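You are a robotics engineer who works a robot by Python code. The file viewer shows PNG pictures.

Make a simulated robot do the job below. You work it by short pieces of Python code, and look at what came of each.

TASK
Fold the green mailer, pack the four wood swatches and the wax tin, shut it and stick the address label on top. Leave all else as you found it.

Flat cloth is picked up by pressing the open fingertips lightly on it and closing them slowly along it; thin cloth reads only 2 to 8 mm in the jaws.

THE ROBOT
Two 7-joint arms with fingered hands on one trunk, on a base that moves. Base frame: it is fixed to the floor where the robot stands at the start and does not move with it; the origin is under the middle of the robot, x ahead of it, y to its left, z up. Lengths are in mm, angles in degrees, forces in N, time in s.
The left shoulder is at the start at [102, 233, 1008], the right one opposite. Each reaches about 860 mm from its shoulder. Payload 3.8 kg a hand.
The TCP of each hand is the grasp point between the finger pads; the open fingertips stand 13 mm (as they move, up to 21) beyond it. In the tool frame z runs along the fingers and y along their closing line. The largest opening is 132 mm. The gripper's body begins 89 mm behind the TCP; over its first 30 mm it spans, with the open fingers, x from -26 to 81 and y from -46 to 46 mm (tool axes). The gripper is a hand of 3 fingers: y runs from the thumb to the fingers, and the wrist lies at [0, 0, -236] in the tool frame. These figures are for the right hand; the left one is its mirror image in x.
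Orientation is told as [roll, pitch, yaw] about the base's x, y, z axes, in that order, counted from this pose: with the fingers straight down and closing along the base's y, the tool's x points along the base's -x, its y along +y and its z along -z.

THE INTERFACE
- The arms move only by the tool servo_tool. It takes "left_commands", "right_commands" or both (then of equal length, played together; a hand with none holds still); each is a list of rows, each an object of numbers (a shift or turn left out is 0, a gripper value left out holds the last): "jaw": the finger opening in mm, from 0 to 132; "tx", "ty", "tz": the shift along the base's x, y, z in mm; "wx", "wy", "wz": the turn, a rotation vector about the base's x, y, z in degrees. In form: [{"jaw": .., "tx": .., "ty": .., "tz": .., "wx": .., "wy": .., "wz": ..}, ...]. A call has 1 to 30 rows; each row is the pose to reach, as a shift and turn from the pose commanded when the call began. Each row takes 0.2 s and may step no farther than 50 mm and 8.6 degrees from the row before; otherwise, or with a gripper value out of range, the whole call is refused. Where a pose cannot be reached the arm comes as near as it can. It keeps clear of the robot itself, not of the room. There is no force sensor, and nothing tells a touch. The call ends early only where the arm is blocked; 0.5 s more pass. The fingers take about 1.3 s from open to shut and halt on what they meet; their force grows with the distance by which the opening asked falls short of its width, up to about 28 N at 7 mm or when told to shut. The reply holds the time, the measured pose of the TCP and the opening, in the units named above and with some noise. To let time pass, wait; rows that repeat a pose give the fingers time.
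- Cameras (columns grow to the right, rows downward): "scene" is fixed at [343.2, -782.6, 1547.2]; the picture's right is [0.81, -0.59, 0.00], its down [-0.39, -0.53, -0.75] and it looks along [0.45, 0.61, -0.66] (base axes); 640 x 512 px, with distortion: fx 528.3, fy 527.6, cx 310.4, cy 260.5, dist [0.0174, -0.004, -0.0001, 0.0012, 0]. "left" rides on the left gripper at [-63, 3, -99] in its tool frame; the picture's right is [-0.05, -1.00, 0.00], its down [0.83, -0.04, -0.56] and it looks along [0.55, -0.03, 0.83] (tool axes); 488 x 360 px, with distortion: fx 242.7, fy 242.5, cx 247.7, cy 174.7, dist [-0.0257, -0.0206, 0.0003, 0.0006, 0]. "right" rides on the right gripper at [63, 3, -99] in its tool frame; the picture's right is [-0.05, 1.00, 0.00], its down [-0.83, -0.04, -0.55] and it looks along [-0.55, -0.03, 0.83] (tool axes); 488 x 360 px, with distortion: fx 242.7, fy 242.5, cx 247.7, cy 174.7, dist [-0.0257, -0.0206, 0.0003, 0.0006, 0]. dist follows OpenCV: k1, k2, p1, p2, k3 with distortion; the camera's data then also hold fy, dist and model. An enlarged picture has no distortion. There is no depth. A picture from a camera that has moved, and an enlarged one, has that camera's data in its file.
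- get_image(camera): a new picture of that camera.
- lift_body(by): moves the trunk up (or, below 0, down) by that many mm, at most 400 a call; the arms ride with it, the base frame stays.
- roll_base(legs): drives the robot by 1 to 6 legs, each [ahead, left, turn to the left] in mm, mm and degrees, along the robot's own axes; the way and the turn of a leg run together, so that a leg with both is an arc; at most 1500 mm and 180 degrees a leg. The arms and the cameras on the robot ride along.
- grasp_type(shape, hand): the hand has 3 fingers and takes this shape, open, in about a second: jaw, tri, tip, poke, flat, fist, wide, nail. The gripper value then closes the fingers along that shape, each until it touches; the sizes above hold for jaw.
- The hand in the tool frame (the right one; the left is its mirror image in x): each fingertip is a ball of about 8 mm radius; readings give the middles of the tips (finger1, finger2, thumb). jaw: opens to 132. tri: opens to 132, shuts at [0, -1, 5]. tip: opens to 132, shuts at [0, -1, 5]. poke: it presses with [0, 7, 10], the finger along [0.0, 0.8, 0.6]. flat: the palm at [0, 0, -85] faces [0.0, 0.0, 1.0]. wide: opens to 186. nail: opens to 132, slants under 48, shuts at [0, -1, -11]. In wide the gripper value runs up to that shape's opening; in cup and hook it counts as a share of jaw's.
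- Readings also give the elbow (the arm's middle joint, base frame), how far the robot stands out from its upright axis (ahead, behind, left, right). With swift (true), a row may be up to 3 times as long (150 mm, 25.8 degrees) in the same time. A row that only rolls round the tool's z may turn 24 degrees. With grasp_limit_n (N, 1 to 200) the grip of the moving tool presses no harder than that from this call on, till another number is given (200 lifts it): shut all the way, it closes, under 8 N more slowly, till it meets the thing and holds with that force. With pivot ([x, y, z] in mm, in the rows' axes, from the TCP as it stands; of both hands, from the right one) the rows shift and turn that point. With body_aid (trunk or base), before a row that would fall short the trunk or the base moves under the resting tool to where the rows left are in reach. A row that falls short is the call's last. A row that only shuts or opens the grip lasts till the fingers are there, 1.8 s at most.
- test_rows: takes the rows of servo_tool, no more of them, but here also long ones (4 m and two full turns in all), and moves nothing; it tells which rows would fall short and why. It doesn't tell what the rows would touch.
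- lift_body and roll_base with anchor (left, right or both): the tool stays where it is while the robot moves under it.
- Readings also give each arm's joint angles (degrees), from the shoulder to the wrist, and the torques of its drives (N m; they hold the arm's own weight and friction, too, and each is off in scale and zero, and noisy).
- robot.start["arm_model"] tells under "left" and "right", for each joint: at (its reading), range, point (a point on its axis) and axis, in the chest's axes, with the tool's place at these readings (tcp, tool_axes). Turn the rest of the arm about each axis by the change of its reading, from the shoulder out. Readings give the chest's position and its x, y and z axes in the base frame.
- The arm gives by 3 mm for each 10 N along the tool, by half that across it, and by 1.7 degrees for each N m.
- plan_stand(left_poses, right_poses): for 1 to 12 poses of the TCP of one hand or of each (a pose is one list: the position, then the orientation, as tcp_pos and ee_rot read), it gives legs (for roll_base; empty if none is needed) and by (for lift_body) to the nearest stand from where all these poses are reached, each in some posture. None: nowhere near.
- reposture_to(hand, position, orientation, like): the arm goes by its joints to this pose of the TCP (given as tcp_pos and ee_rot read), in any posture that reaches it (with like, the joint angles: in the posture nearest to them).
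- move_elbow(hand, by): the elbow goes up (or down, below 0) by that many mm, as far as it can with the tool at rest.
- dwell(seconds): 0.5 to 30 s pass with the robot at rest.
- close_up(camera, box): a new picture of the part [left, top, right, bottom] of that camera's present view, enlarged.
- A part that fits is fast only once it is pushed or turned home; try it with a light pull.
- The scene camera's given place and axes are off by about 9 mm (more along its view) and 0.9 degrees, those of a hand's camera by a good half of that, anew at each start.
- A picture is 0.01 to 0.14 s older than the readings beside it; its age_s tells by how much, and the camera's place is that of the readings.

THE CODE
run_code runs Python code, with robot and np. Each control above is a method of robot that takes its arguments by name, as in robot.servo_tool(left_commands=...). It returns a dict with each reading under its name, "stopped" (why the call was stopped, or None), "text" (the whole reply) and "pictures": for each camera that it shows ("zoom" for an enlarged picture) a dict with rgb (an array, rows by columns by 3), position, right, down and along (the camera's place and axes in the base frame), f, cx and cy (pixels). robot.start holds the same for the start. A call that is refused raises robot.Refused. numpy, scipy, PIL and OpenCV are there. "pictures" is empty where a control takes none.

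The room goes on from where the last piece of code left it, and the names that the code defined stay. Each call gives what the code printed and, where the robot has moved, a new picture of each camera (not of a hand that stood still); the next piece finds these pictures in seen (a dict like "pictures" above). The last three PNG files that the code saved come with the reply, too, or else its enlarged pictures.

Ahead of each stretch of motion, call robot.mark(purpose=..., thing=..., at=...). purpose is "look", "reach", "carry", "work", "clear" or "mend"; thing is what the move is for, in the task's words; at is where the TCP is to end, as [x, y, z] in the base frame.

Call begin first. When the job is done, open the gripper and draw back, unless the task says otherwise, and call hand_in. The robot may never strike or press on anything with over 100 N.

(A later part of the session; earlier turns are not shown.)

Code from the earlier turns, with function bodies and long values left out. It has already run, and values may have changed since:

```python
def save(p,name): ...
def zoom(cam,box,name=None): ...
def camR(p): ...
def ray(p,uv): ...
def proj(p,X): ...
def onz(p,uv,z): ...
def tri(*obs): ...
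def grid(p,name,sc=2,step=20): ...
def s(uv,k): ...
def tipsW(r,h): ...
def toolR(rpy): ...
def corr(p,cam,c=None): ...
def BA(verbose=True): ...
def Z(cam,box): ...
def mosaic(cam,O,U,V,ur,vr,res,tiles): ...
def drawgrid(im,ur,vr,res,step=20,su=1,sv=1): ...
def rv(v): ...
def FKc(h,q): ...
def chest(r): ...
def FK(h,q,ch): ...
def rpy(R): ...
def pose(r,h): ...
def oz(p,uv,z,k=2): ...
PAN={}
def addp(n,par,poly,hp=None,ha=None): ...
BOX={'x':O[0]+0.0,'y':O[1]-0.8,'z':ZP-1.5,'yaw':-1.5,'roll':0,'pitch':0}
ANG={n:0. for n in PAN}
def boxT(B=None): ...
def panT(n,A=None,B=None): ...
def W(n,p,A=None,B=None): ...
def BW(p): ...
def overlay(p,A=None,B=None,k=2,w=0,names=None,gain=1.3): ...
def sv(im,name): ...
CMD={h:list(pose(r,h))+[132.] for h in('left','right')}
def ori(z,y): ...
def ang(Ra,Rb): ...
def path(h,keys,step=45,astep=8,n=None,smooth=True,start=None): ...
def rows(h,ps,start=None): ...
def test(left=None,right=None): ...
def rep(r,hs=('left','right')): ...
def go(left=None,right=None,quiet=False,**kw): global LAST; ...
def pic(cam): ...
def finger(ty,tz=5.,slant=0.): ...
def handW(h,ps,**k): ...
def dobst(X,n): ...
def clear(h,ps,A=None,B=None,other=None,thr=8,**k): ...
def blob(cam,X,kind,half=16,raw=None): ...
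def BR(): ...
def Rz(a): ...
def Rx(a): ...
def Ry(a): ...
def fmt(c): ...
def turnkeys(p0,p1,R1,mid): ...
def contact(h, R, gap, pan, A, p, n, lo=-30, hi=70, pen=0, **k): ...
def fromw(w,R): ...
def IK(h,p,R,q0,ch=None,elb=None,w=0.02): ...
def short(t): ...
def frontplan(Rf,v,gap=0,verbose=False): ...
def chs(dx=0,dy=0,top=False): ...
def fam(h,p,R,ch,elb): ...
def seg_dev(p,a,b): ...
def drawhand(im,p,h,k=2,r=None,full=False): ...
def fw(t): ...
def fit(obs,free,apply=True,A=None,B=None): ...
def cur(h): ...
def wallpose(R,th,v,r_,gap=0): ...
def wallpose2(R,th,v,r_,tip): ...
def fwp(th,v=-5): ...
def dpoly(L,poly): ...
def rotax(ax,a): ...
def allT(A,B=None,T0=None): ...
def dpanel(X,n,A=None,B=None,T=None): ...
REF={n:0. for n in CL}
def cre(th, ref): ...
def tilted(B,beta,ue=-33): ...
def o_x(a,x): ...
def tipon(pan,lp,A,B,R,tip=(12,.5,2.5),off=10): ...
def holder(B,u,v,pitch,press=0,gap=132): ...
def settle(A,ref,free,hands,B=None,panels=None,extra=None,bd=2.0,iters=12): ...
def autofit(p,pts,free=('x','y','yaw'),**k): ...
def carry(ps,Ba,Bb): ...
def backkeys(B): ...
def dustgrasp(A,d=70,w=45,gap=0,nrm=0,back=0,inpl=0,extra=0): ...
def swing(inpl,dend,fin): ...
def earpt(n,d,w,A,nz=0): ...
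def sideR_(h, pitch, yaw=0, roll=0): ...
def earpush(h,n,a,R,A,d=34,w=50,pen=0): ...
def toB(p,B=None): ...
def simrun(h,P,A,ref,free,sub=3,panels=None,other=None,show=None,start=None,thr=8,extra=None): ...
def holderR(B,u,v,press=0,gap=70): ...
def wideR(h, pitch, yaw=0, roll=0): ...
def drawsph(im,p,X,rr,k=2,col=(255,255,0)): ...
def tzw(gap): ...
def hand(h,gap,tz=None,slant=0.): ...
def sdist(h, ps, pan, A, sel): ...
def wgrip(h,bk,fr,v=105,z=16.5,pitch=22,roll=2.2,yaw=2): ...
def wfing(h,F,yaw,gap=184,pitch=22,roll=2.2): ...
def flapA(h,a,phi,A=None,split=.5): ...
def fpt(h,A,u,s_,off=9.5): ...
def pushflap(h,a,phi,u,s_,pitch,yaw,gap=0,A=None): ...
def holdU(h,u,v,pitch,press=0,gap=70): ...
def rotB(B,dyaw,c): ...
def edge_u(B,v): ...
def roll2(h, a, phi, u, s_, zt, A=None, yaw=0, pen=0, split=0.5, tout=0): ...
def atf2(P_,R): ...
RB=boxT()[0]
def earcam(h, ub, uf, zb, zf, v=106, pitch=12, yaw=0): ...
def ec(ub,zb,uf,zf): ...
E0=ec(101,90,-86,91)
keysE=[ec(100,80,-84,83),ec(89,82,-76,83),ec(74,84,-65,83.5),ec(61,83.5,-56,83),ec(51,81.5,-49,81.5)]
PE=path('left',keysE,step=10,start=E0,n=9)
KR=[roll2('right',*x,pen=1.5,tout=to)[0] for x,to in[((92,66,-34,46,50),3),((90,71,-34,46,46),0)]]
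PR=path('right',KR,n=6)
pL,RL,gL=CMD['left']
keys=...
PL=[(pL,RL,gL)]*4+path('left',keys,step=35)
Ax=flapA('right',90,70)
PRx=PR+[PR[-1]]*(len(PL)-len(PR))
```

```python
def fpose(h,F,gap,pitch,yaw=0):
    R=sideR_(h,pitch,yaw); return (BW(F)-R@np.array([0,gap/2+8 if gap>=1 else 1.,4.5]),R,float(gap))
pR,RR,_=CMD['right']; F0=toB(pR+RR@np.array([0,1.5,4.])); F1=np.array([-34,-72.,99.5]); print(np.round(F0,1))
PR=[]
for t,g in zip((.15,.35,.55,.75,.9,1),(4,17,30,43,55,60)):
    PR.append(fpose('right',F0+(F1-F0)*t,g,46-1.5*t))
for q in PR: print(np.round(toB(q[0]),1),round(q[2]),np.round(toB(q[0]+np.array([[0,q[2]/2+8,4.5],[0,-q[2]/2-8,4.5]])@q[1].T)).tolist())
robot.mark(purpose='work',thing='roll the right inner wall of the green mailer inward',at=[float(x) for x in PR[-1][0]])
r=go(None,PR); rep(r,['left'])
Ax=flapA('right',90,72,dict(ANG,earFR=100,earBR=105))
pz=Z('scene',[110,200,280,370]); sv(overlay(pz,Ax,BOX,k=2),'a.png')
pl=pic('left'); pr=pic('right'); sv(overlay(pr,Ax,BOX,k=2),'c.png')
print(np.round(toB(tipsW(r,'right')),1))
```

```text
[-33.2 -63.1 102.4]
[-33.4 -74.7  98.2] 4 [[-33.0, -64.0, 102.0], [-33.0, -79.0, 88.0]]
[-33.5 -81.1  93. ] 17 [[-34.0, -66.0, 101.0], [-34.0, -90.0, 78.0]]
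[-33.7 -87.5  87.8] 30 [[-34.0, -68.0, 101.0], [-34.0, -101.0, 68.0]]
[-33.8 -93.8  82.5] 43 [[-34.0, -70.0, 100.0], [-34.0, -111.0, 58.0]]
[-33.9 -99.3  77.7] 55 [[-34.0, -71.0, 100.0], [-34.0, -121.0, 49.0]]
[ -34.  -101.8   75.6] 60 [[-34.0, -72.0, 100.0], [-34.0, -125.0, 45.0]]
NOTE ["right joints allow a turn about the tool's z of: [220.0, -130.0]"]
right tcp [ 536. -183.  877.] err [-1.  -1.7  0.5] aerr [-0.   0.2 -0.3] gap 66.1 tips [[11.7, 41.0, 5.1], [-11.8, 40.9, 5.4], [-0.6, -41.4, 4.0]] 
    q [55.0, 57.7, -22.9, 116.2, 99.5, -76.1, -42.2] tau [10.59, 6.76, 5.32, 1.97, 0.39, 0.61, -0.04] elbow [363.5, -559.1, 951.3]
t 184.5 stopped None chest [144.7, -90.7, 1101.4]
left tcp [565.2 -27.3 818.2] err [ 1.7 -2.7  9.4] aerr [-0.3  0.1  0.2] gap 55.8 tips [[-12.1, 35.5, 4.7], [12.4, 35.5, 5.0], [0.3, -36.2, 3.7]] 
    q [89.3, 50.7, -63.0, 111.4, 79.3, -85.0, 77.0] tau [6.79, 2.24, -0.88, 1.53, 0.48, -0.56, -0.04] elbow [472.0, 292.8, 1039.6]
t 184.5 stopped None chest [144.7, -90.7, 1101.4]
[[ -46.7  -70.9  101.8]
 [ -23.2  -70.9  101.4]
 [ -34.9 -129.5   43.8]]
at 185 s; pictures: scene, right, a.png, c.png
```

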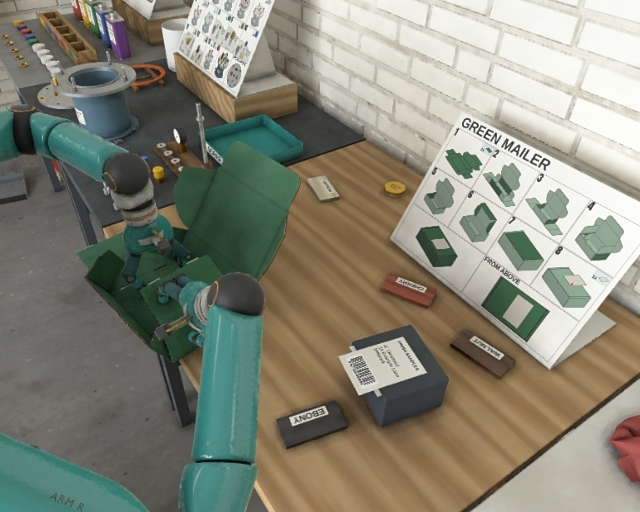

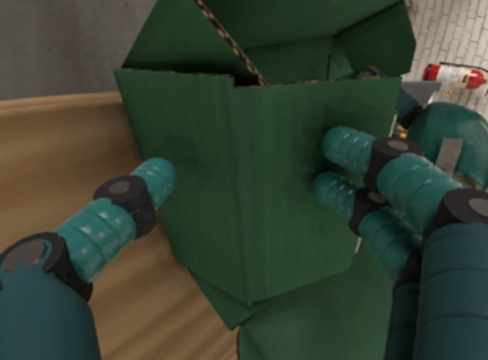

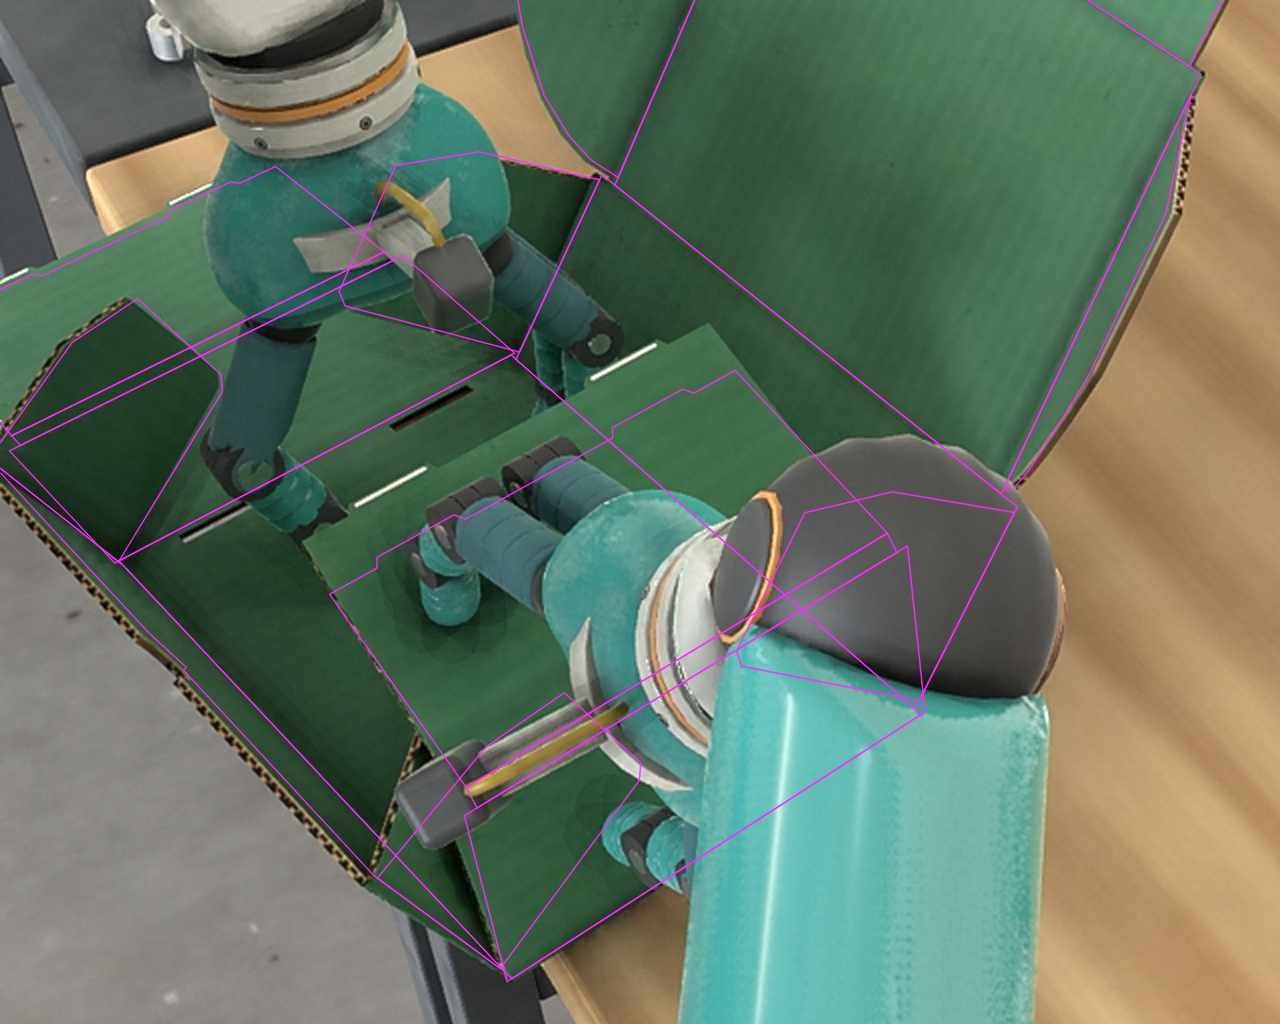

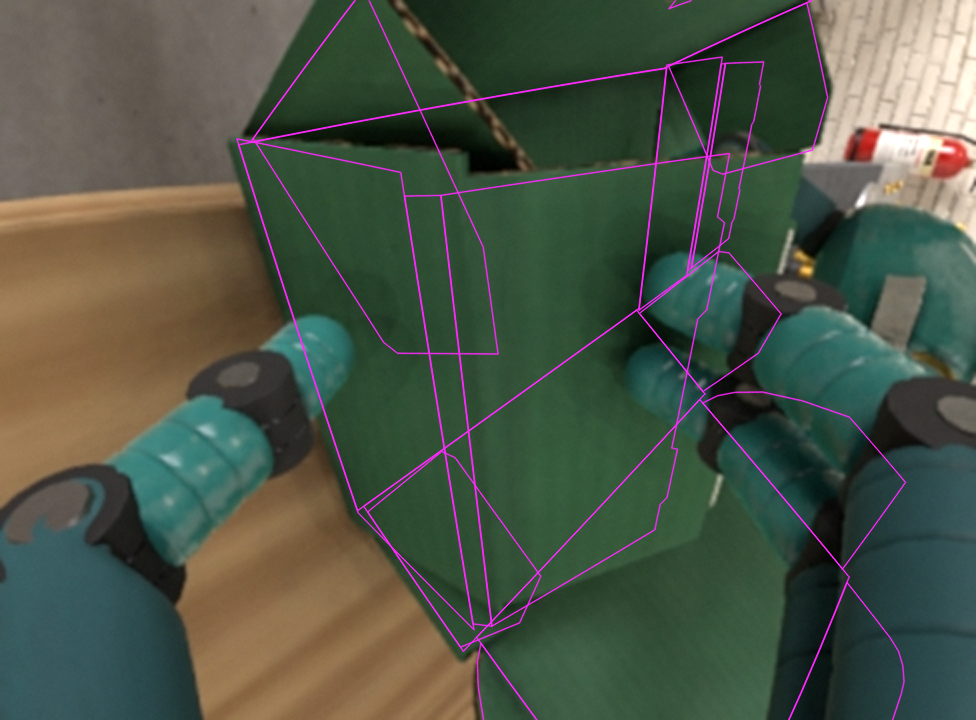

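```python
obs=[('innerR',[-69,-266.3,0],pz,s((302,541),2)),('innerR',[69,-266.3,0],pz,s((709,324),2)),('sideR',[-76,-115.5,0],pz,s((504,975),2)),('front',[-148,-112.3,0],pz,s((365,881),2)),
('lid',[293.5,-104.5,0],pz,s((1204,72),2)),('earFL',[-130,182,0],pz,s((125,300),2)),
('base',(39.5,108.8,1.5),pz,s((431,408),2)),
('sideR',[-76,-115.5,0],pr,s((232,141),2)),('sideR',[-76,-188.5,0],pr,s((467,152),2)),('innerR',[-69,-266.3,0],pr,s((802,152),2)),('innerR',[69,-266.3,0],pr,s((698,537),2)),('earFR',[[-146,-112.3,0],[-143,-157,0]],pr,s((520,160),2)),('innerR',[[-72,-195,0],[72,-195,0]],pr,s((506,300),2))]
a,b=fit(obs,['x','y','yaw','back','front','sideR','stripR','innerR','earFR'],A=dict(ANG)); RB=boxT()[0]
Rt,tt=panT('innerR'); print(np.round((tipsW(r,'right')-tt)@Rt,1))
E0=ec(101,90,-88,91)
print(fmt(clear('left',E0,thr=15)))
pL,RL,gL=CMD['left']
keys=[(pL+[0,2,32],RL,56),(BW([9,82,100]),wideR('left',58,0,0),70),(BW([7,106,116]),wideR('left',28,0,-2),120),ec(88,101,-80,100),E0]
PL=path('left',keys,step=35)
for i,q in enumerate(PL):
    c=clear('left',q,other=CMD['right'],thr=8)
    if c: print(np.round(toB(q[0])),round(q[2]),fmt(c))
print(short(test(PL,None)))
```

```text
{'x': 558.5, 'y': -75.7, 'yaw': 7.0, 'back': 51.3, 'front': 64.8, 'sideR': 103.5, 'stripR': 3.4, 'innerR': 42.2, 'earFR': 124.1} res mm [0.7 1.  1.8 0.4 0.4 0.2 0.5 1.5 0.1 0.5 1.3 0.  0.3]
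[[ -46.7 -229.4   -8.1]
 [ -23.2 -229.1   -7.8]
 [ -35.1 -149.2   11.6]]
earFL/th.2:9 earBL/f2.4:7 dustL/f2.2:3
[ 6. 99. 96.] 173 earBL/f2.4:7 dustL/f2.2:3
every row is in reach
at 185 s; pictures: scene
```

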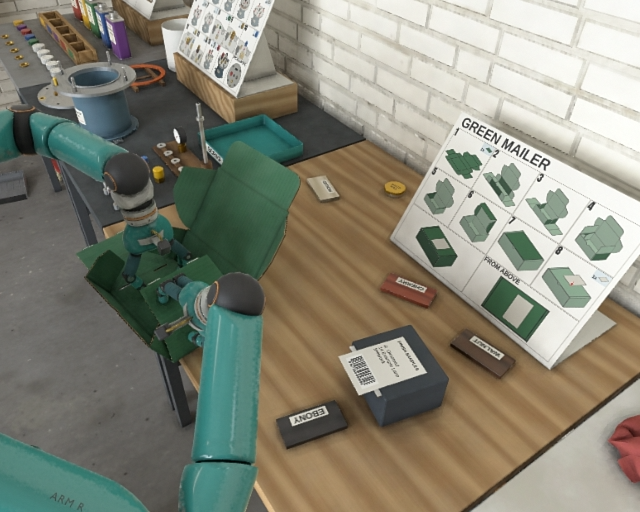

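```python
robot.mark(purpose='reach',thing='left ears of the green mailer, to bring the front and back walls upright',at=[float(x) for x in PL[-1][0]])
r=go(PL,None); rep(r,['right'])
pz=Z('scene',[60,170,290,400]); sv(overlay(pz,ANG,BOX,k=2),'a.png')
pl=pic('left'); pr=pic('right'); sv(overlay(pl,ANG,BOX,k=2),'b.png'); sv(overlay(pr,ANG,BOX,k=2),'c.png')
print(np.round(toB(tipsW(r,'left')),1))
```

```text
NOTE ["left joints allow a turn about the tool's z of: [190.0, -190.0]"]
left tcp [553.3  22.9 897.8] err [ 0.7 -0.7  0.8] aerr [-0.1  0.   0. ] gap 154.5 tips [[-11.8, 92.0, -7.2], [12.1, 92.0, -5.9], [0.5, -93.6, -8.3]] 
    q [30.9, 55.1, -14.7, 109.0, 135.4, -50.8, 6.1] tau [7.28, 8.26, 6.05, 3.76, 0.76, 0.17, 0.03] elbow [257.4, 396.7, 897.4]
t 187.8 stopped None chest [143.6, -90.2, 1100.3]
right tcp [ 537.6 -181.7  876.7] err [ 0.6 -0.4  0.2] aerr [ 0.2  0.  -0.2] gap 60.5 tips [[11.7, 37.6, 5.3], [-12.2, 38.1, 5.7], [0.6, -39.8, 5.0]] 
    q [55.0, 57.6, -22.8, 116.1, 99.5, -76.0, -42.3] tau [9.52, 7.32, 4.48, 1.67, 0.12, 0.14, 0.0] elbow [361.0, -558.7, 950.5]
t 187.8 stopped None chest [143.6, -90.2, 1100.3]
[[ 98.  105.2 114.3]
 [ 99.4 105.1  90.4]
 [-86.6 106.8  91.4]]
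at 188 s; pictures: scene, left, a.png, b.png, c.png
```

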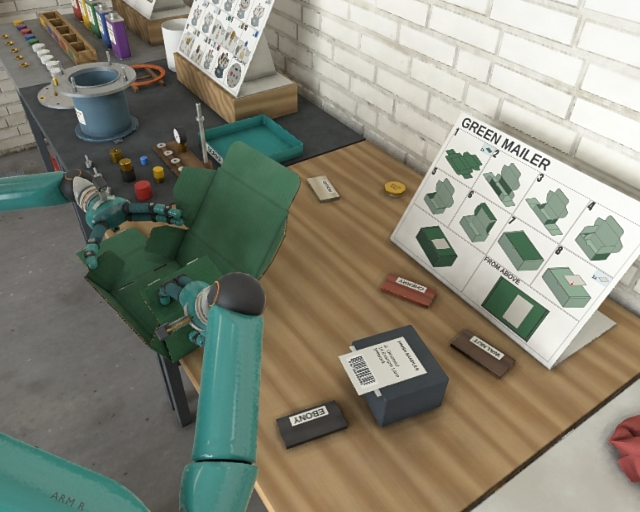

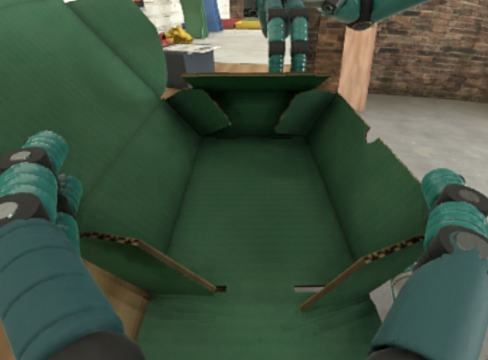

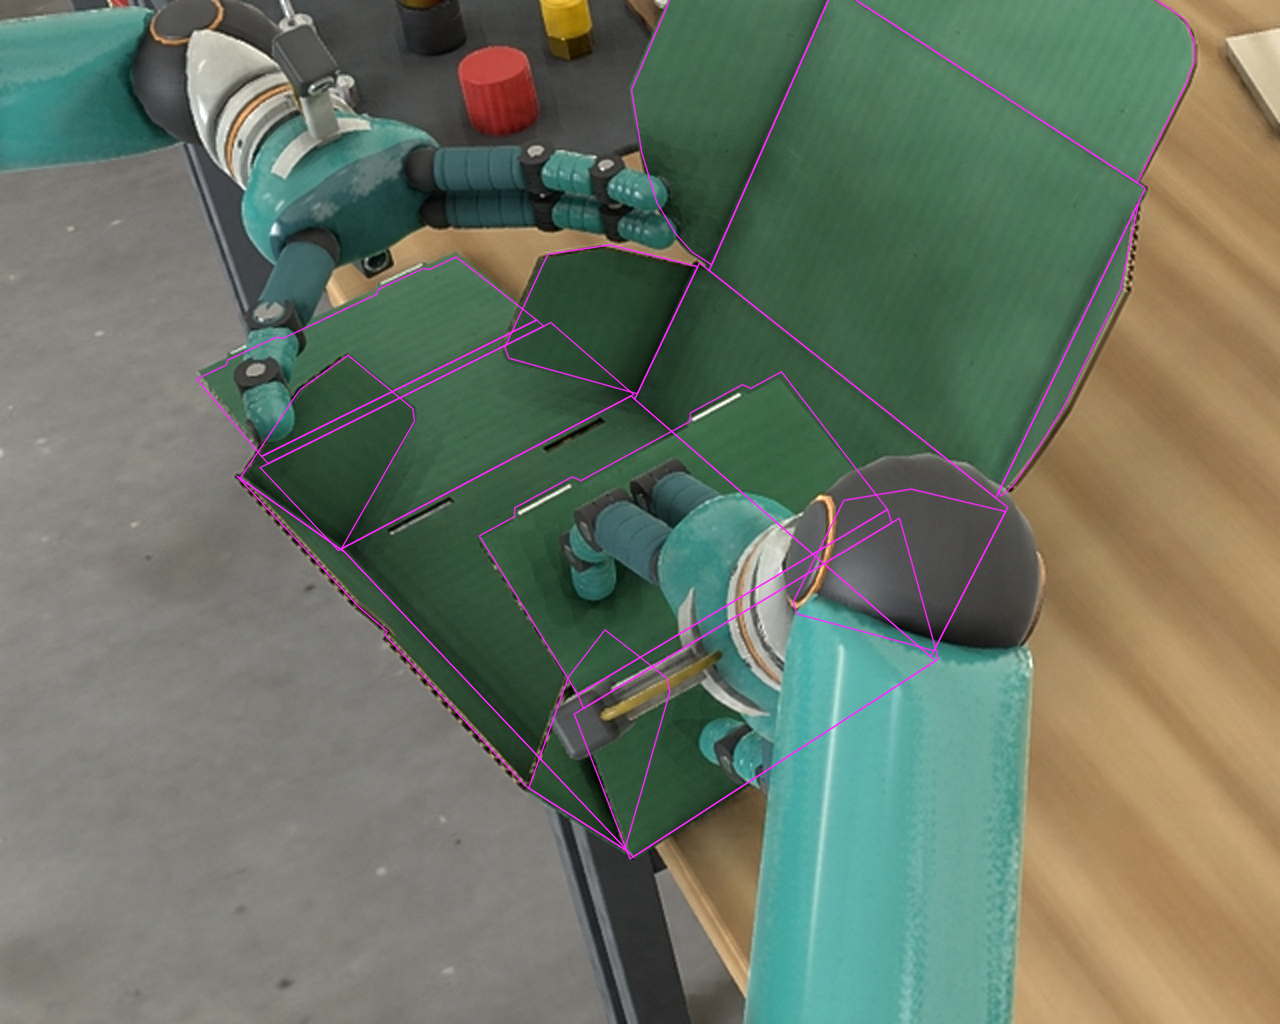

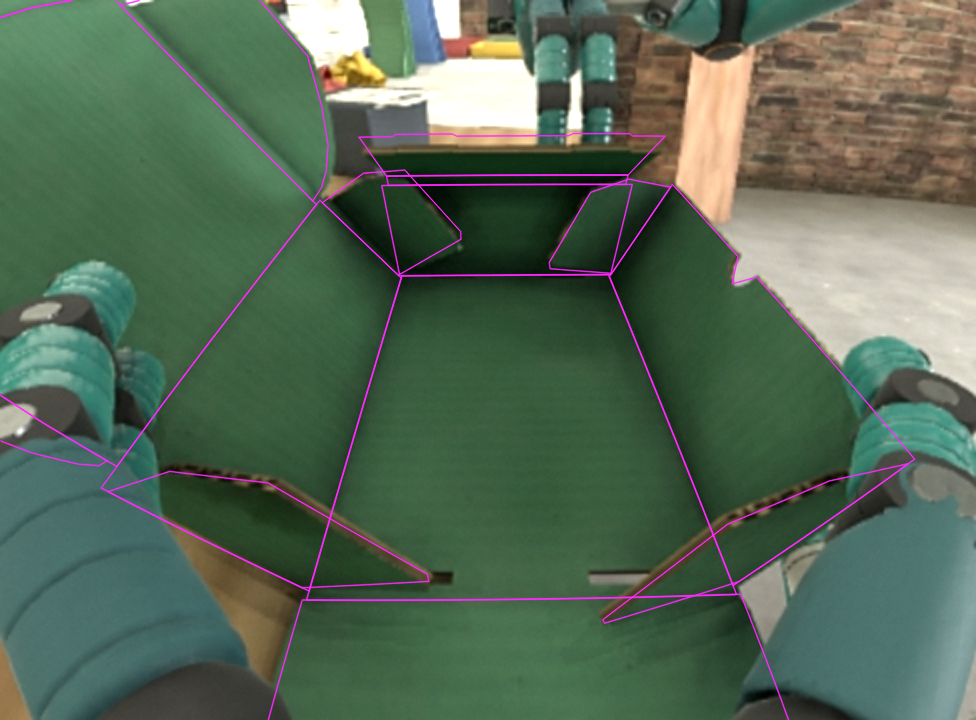

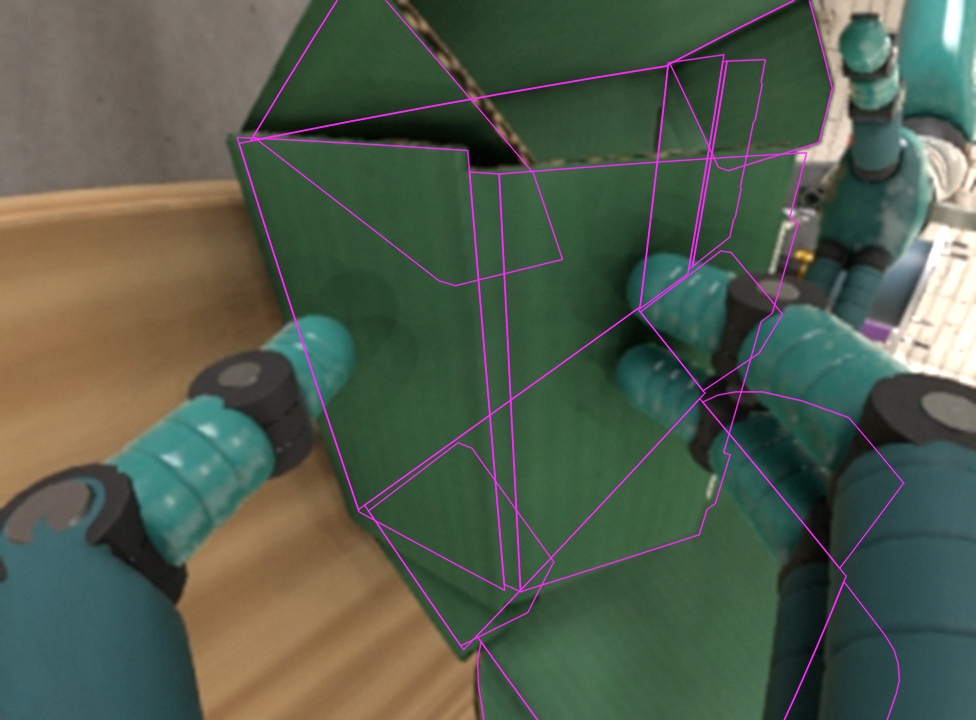

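```python
keysE=[ec(100,80,-86,82.5),ec(89,81.5,-77,82.5),ec(74,83,-66,82.5),ec(61,82,-57,81.5),ec(52,80,-50,80)]
PE=path('left',keysE,step=10,start=E0,n=10)
t=short(test(PE,None)); print(t); assert t.startswith('every')
robot.mark(purpose='work',thing='bring the front and back walls of the green mailer upright by their left ears',at=[float(x) for x in PE[-1][0]])
r=go(PE,None); rep(r,['right'])
Ax=flapA('right',94,62,dict(ANG,back=82,front=83,earFR=100,earBR=100))
pz=Z('scene',[60,170,290,400]); sv(overlay(pz,Ax,BOX,k=2),'a.png')
pl=pic('left'); pr=pic('right'); sv(overlay(pl,Ax,BOX,k=2),'b.png'); sv(overlay(pr,Ax,BOX,k=2),'c.png')
print(np.round(toB(tipsW(r,'left')),1))
```

```text
every row is in reach
NOTE ["left joints allow a turn about the tool's z of: [190.0, -190.0]"]
left tcp [545.2  35.9 888.3] err [0.1 0.4 1.2] aerr [0.1 0.  0.5] gap 51.7 tips [[-12.1, 27.5, 4.9], [12.2, 40.6, 8.9], [0.3, -21.8, 2.2]] 
    q [27.7, 54.6, -12.1, 108.8, 135.1, -52.8, 1.3] tau [6.35, 6.83, 4.45, 2.72, 0.41, -0.32, 0.06] elbow [246.0, 397.8, 895.4]
t 190.3 stopped None chest [143.8, -90.3, 1100.2]
right tcp [ 537.3 -183.1  877. ] err [ 0.3 -1.8  0.5] aerr [ 0.2  0.1 -0.2] gap 60.4 tips [[11.7, 37.6, 5.3], [-11.6, 37.1, 5.1], [0.6, -39.8, 5.0]] 
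    q [54.9, 57.6, -22.8, 116.1, 99.5, -76.0, -42.4] tau [10.87, 6.84, 4.51, 2.24, 0.25, 0.4, 0.03] elbow [362.6, -558.1, 947.5]
t 190.3 stopped None chest [143.8, -90.3, 1100.2]
[[ 26.3 107.1 102.4]
 [ 42.2 104.5  79.6]
 [-21.2 110.1  84.4]]
at 191 s; pictures: scene, left, a.png, b.png, c.png
```

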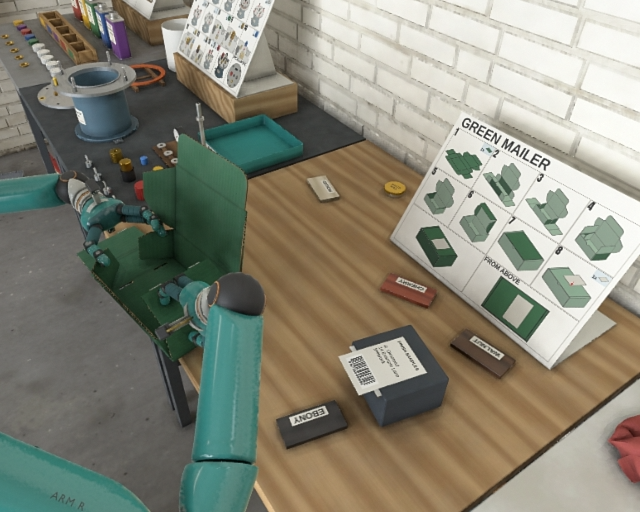

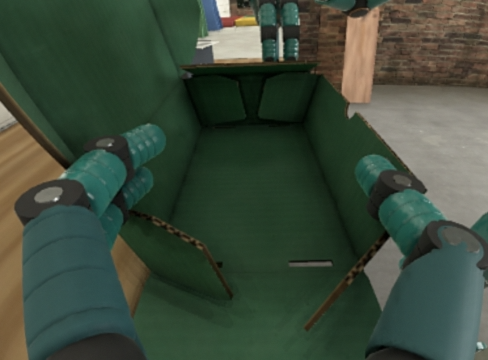

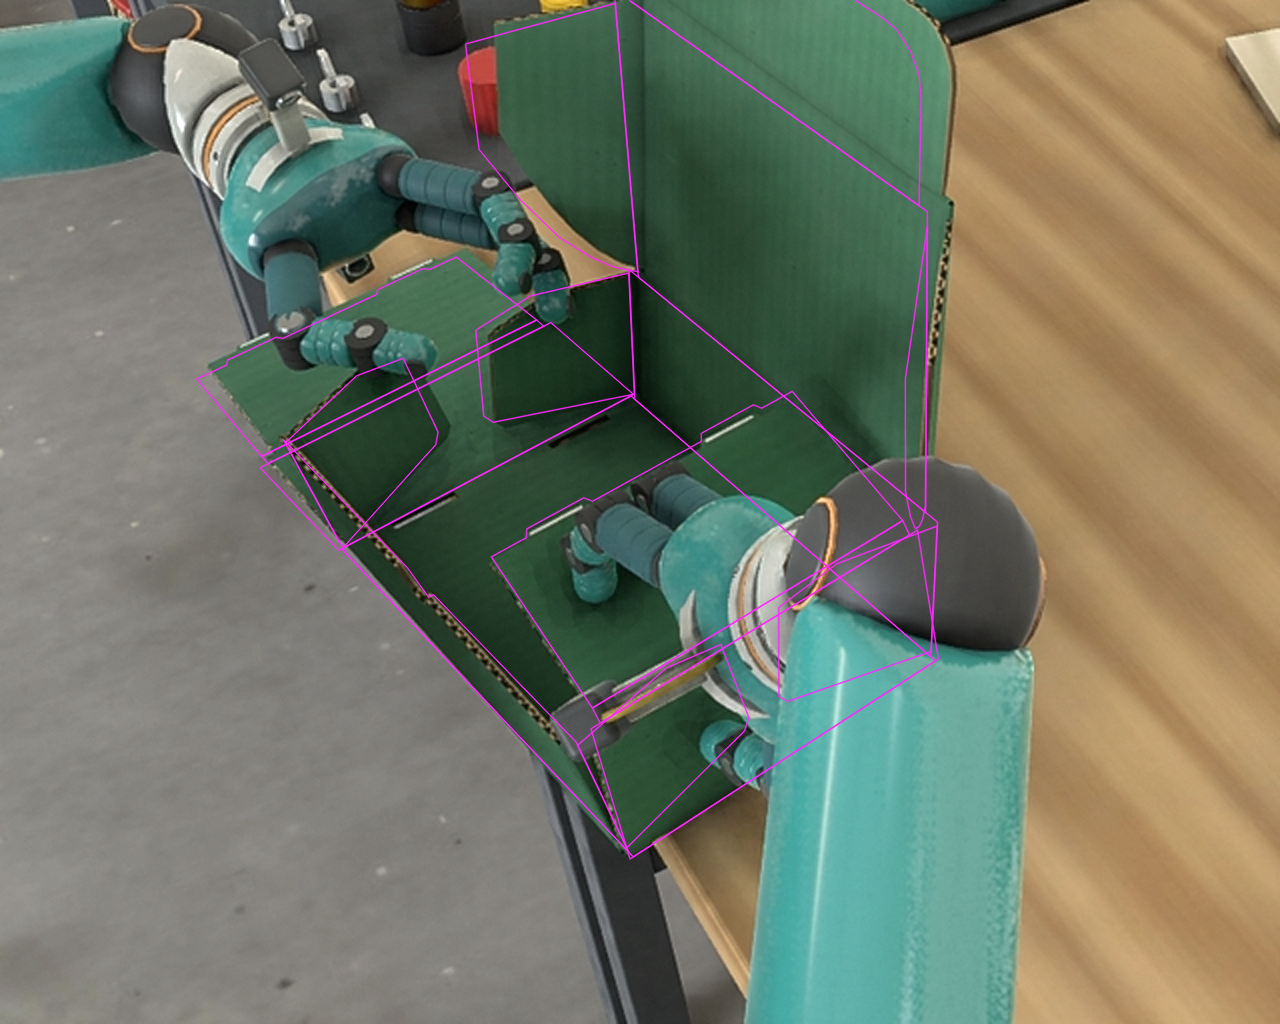

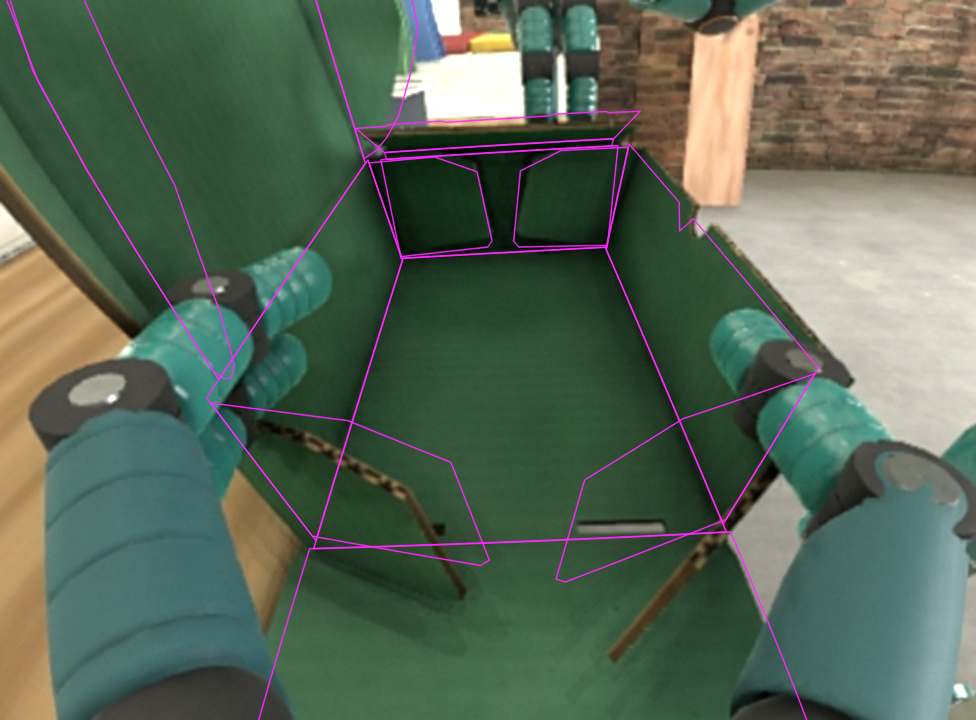

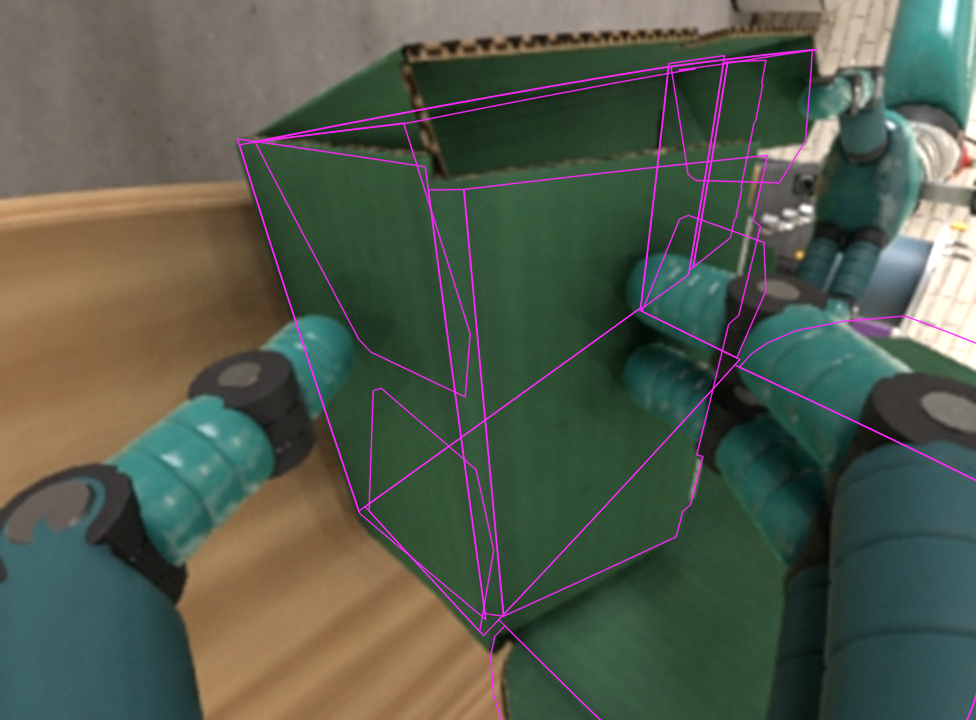

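```python
obs=[('sideR',[-76,-115.5,0],pr,s((240,138),2)),('sideR',[-76,-188.5,0],pr,s((420,152),2)),('innerR',[-69,-266.3,0],pr,s((757,141),2)),('innerR',[69,-266.3,0],pr,s((679,537),2)),
('front',[-148,-112.3,0],pr,s((404,52),2)),('back',[148,-112.3,0],pr,s((494,653),2)),('front',[-148,112.3,0],pz,s((282,442),2)),('back',[148,112.3,0],pz,s((637,268),2)),('lid',[293.5,-104.5,0],pz,s((954,202),2)),
('base',(39.5,108.8,1.5),pz,s((580,432),2)),('base',(-39.5,108.8,1.5),pz,s((426,510),2)),('base',(-39.5,108.8,1.5),pl,s((621,527),2)),('innerL',[-69,266.3,0],pz,s((208,367),2)),('innerR',(39.5,-267.8,-2),pz,s((729,429),2)),
('earBL',[130,182,0],pl,s((405,490),2)),('earBL',[82,182,0],pl,s((462,590),2)),('earFL',[-82,182,0],pl,s((614,657),2)),('earFL',[-130,182,0],pl,s((715,545),2)),('dustL',[264,168,0],pz,s((495,22),2))]
a,b=fit(obs,['x','y','yaw','back','front','lid','sideR','stripR','innerR','earFL','earBL','dustL'],A=Ax); RB=boxT()[0]
Rt,tt=panT('innerR'); print(np.round((tipsW(r,'right')-tt)@Rt,1)); print(np.round(toB(tipsW(r,'right')),1))
ANG.update(earFR=94,earBR=94)
for n in('earFR','earBR'): print(n,np.round(toB(W(n,PAN[n][1])),0).tolist())
sv(overlay(pr,ANG,BOX,k=2),'c.png'); sv(overlay(Z('left',[160,40,340,150]),ANG,BOX,k=2,names=['strip']),'b.png')
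```

```text
{'x': 559.1, 'y': -75.4, 'yaw': 5.8, 'back': 80.2, 'front': 76.4, 'lid': 0.0, 'sideR': 92.1, 'stripR': 60.7, 'innerR': 3.1, 'earFL': 46.0, 'earBL': 65.3, 'dustL': 44.6} res mm [2.  1.  2.5 3.9 0.4 7.2 5.4 1.6 1.3 0.3 1.  2.7 2.1 2.1 1.1 0.2 0.2 5.7 1.5]
[[ -44.6 -233.8   -8.3]
 [ -21.3 -233.5   -8.1]
 [ -32.9 -161.9   20. ]]
[[ -44.6  -75.1   99.3]
 [ -21.3  -75.2   99.1]
 [ -32.9 -129.2   44.1]]
earFR [[-75.0, -112.0, 3.0], [-12.0, -108.0, 18.0], [-9.0, -107.0, 24.0], [-20.0, -107.0, 70.0], [-47.0, -109.0, 77.0], [-91.0, -112.0, 69.0]]
earBR [[75.0, -112.0, 3.0], [10.0, -108.0, 14.0], [7.0, -107.0, 19.0], [15.0, -107.0, 67.0], [42.0, -109.0, 75.0], [87.0, -112.0, 70.0]]
Traceback (most recent call last):
  File "code141", line 9, in <module>
    sv(overlay(pr,ANG,BOX,k=2),'c.png'); sv(overlay(Z('left',[160,40,340,150]),ANG,BOX,k=2,names=['strip']),'b.png')
                                            ~~~~~~~^^^^^^^^^^^^^^^^^^^^^^^^^^^^^^^^^^^^^^^^^^^^^^^^^^^^^^^^
  File "code16", line 51, in overlay
    X=W(n,PAN[n][1]+[0,0,w],A,B)
          ~~~^^^
KeyError: 'strip'
at 191 s; pictures: c.png
```

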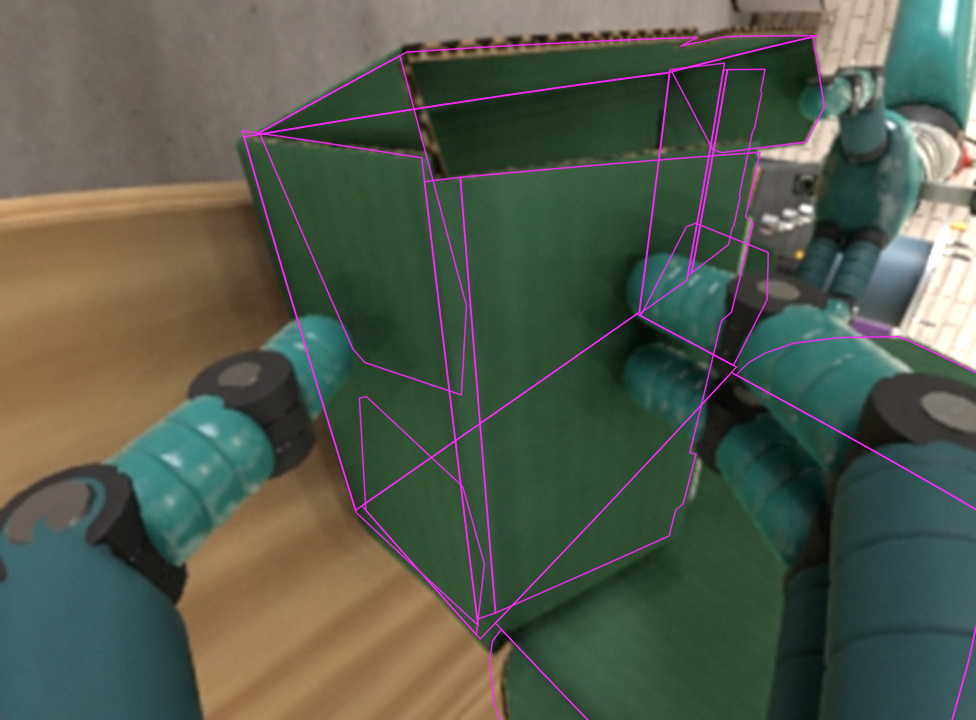

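```python
def rollg(h,a,phi,u,s_,gap,pen=1.,vt=125.5):
    A=flapA(h,a,phi); sg=1 if h=='left' else -1
    F=toB(fpt(h,A,u,s_,8.7-pen)); L=gap+17.3
    pitch=np.degrees(np.arcsin(np.clip((vt-sg*F[1])/L,-1,1)))
    R=sideR_(h,pitch,0); return (BW(F)-R@np.array([0,gap/2+7.8,5.2]),R,float(gap)),pitch
KR=[]
for x in[(91,78,-33,42,60),(90,92,-33,46,60),(90,108,-33,49,60)]:
    ps,pt=rollg('right',*x); KR.append(ps); print(x,np.round(toB(ps[0]),1),round(pt),np.round(toB(ps[0]+np.array([[0,37.8,5.2],[0,-39.5,5]])@ps[1].T)).tolist(),fmt(clear('right',ps,flapA('right',x[0],x[1]),thr=8)))
PR=path('right',KR,n=6)
pL,RL,gL=CMD['left']
PL=[(pL+np.array([0,0,-4.])*t-RB[:,1]*3*t,RL,gL) for t in(.4,.8,1,1,1,1)]
t=short(test(PL,PR)); print(t); assert t.startswith('every')
robot.mark(purpose='work',thing='roll the right inner wall of the green mailer in over the ears',at=[float(x) for x in PR[-1][0]])
r=go(PL,PR)
Ax=flapA('right',90,108,dict(ANG,back=83,front=82,earFR=90,earBR=90))
pz=Z('scene',[60,170,290,400]); sv(overlay(pz,Ax,BOX,k=2),'a.png')
pl=pic('left'); pr=pic('right'); sv(overlay(pl,Ax,BOX,k=2),'b.png'); sv(overlay(pr,Ax,BOX,k=2),'c.png')
print(np.round(toB(tipsW(r,'right')),1))
```

```text
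(91, 78, -33, 42, 60) [ -33.  -100.9   70.8] 46 [[-33.0, -70.0, 94.0], [-33.0, -126.0, 40.0]] earFR/thtip:6 sideR/thtip:-0 innerR/f1tip:-2
(90, 92, -33, 46, 60) [-33.  -97.6  64.4] 52 [[-33.0, -65.0, 84.0], [-33.0, -126.0, 36.0]] earFR/thtip:6 sideR/thtip:-1 innerR/f1tip:-2
(90, 108, -33, 49, 60) [-33.  -95.6  52.3] 56 [[-33.0, -61.0, 69.0], [-33.0, -126.0, 26.0]] earFR/thtip:5 sideR/thtip:-1 innerR/f1tip:-2
every row is in reach
NOTE ["left joints allow a turn about the tool's z of: [190.0, -190.0]", "right joints allow a turn about the tool's z of: [200.0, -140.0]"]
left tcp [545.9  32.7 886.5] err [0.5 0.2 3.4] aerr [0.1 0.4 0.2] gap 84.2 tips [[-11.8, 49.4, 4.9], [11.9, 49.6, 5.9], [0.4, -50.1, 3.9]] 
    q [28.1, 54.4, -12.6, 108.7, 134.9, -52.7, 1.7] tau [4.39, 8.47, 2.43, 1.99, -1.02, -0.72, -0.25] elbow [242.2, 398.7, 894.6]
right tcp [ 535.8 -173.7  854.8] err [-0.1  0.1  1.6] aerr [ 0.3 -0.4 -0.3] gap 60.5 tips [[11.7, 37.6, 5.3], [-11.6, 37.1, 5.1], [0.6, -39.8, 5.0]] 
    q [61.7, 56.5, -30.7, 118.7, 89.4, -80.1, -32.6] tau [10.79, 6.07, 4.11, 1.54, -0.05, 0.08, 0.05] elbow [390.2, -545.0, 961.7]
t 193.0 stopped None chest [143.3, -90.2, 1100.3]
[[ -44.7  -61.3   70.5]
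 [ -21.4  -61.9   70.6]
 [ -33.7 -125.6   27.4]]
at 193 s; pictures: scene, right, left, a.png, b.png, c.png
```

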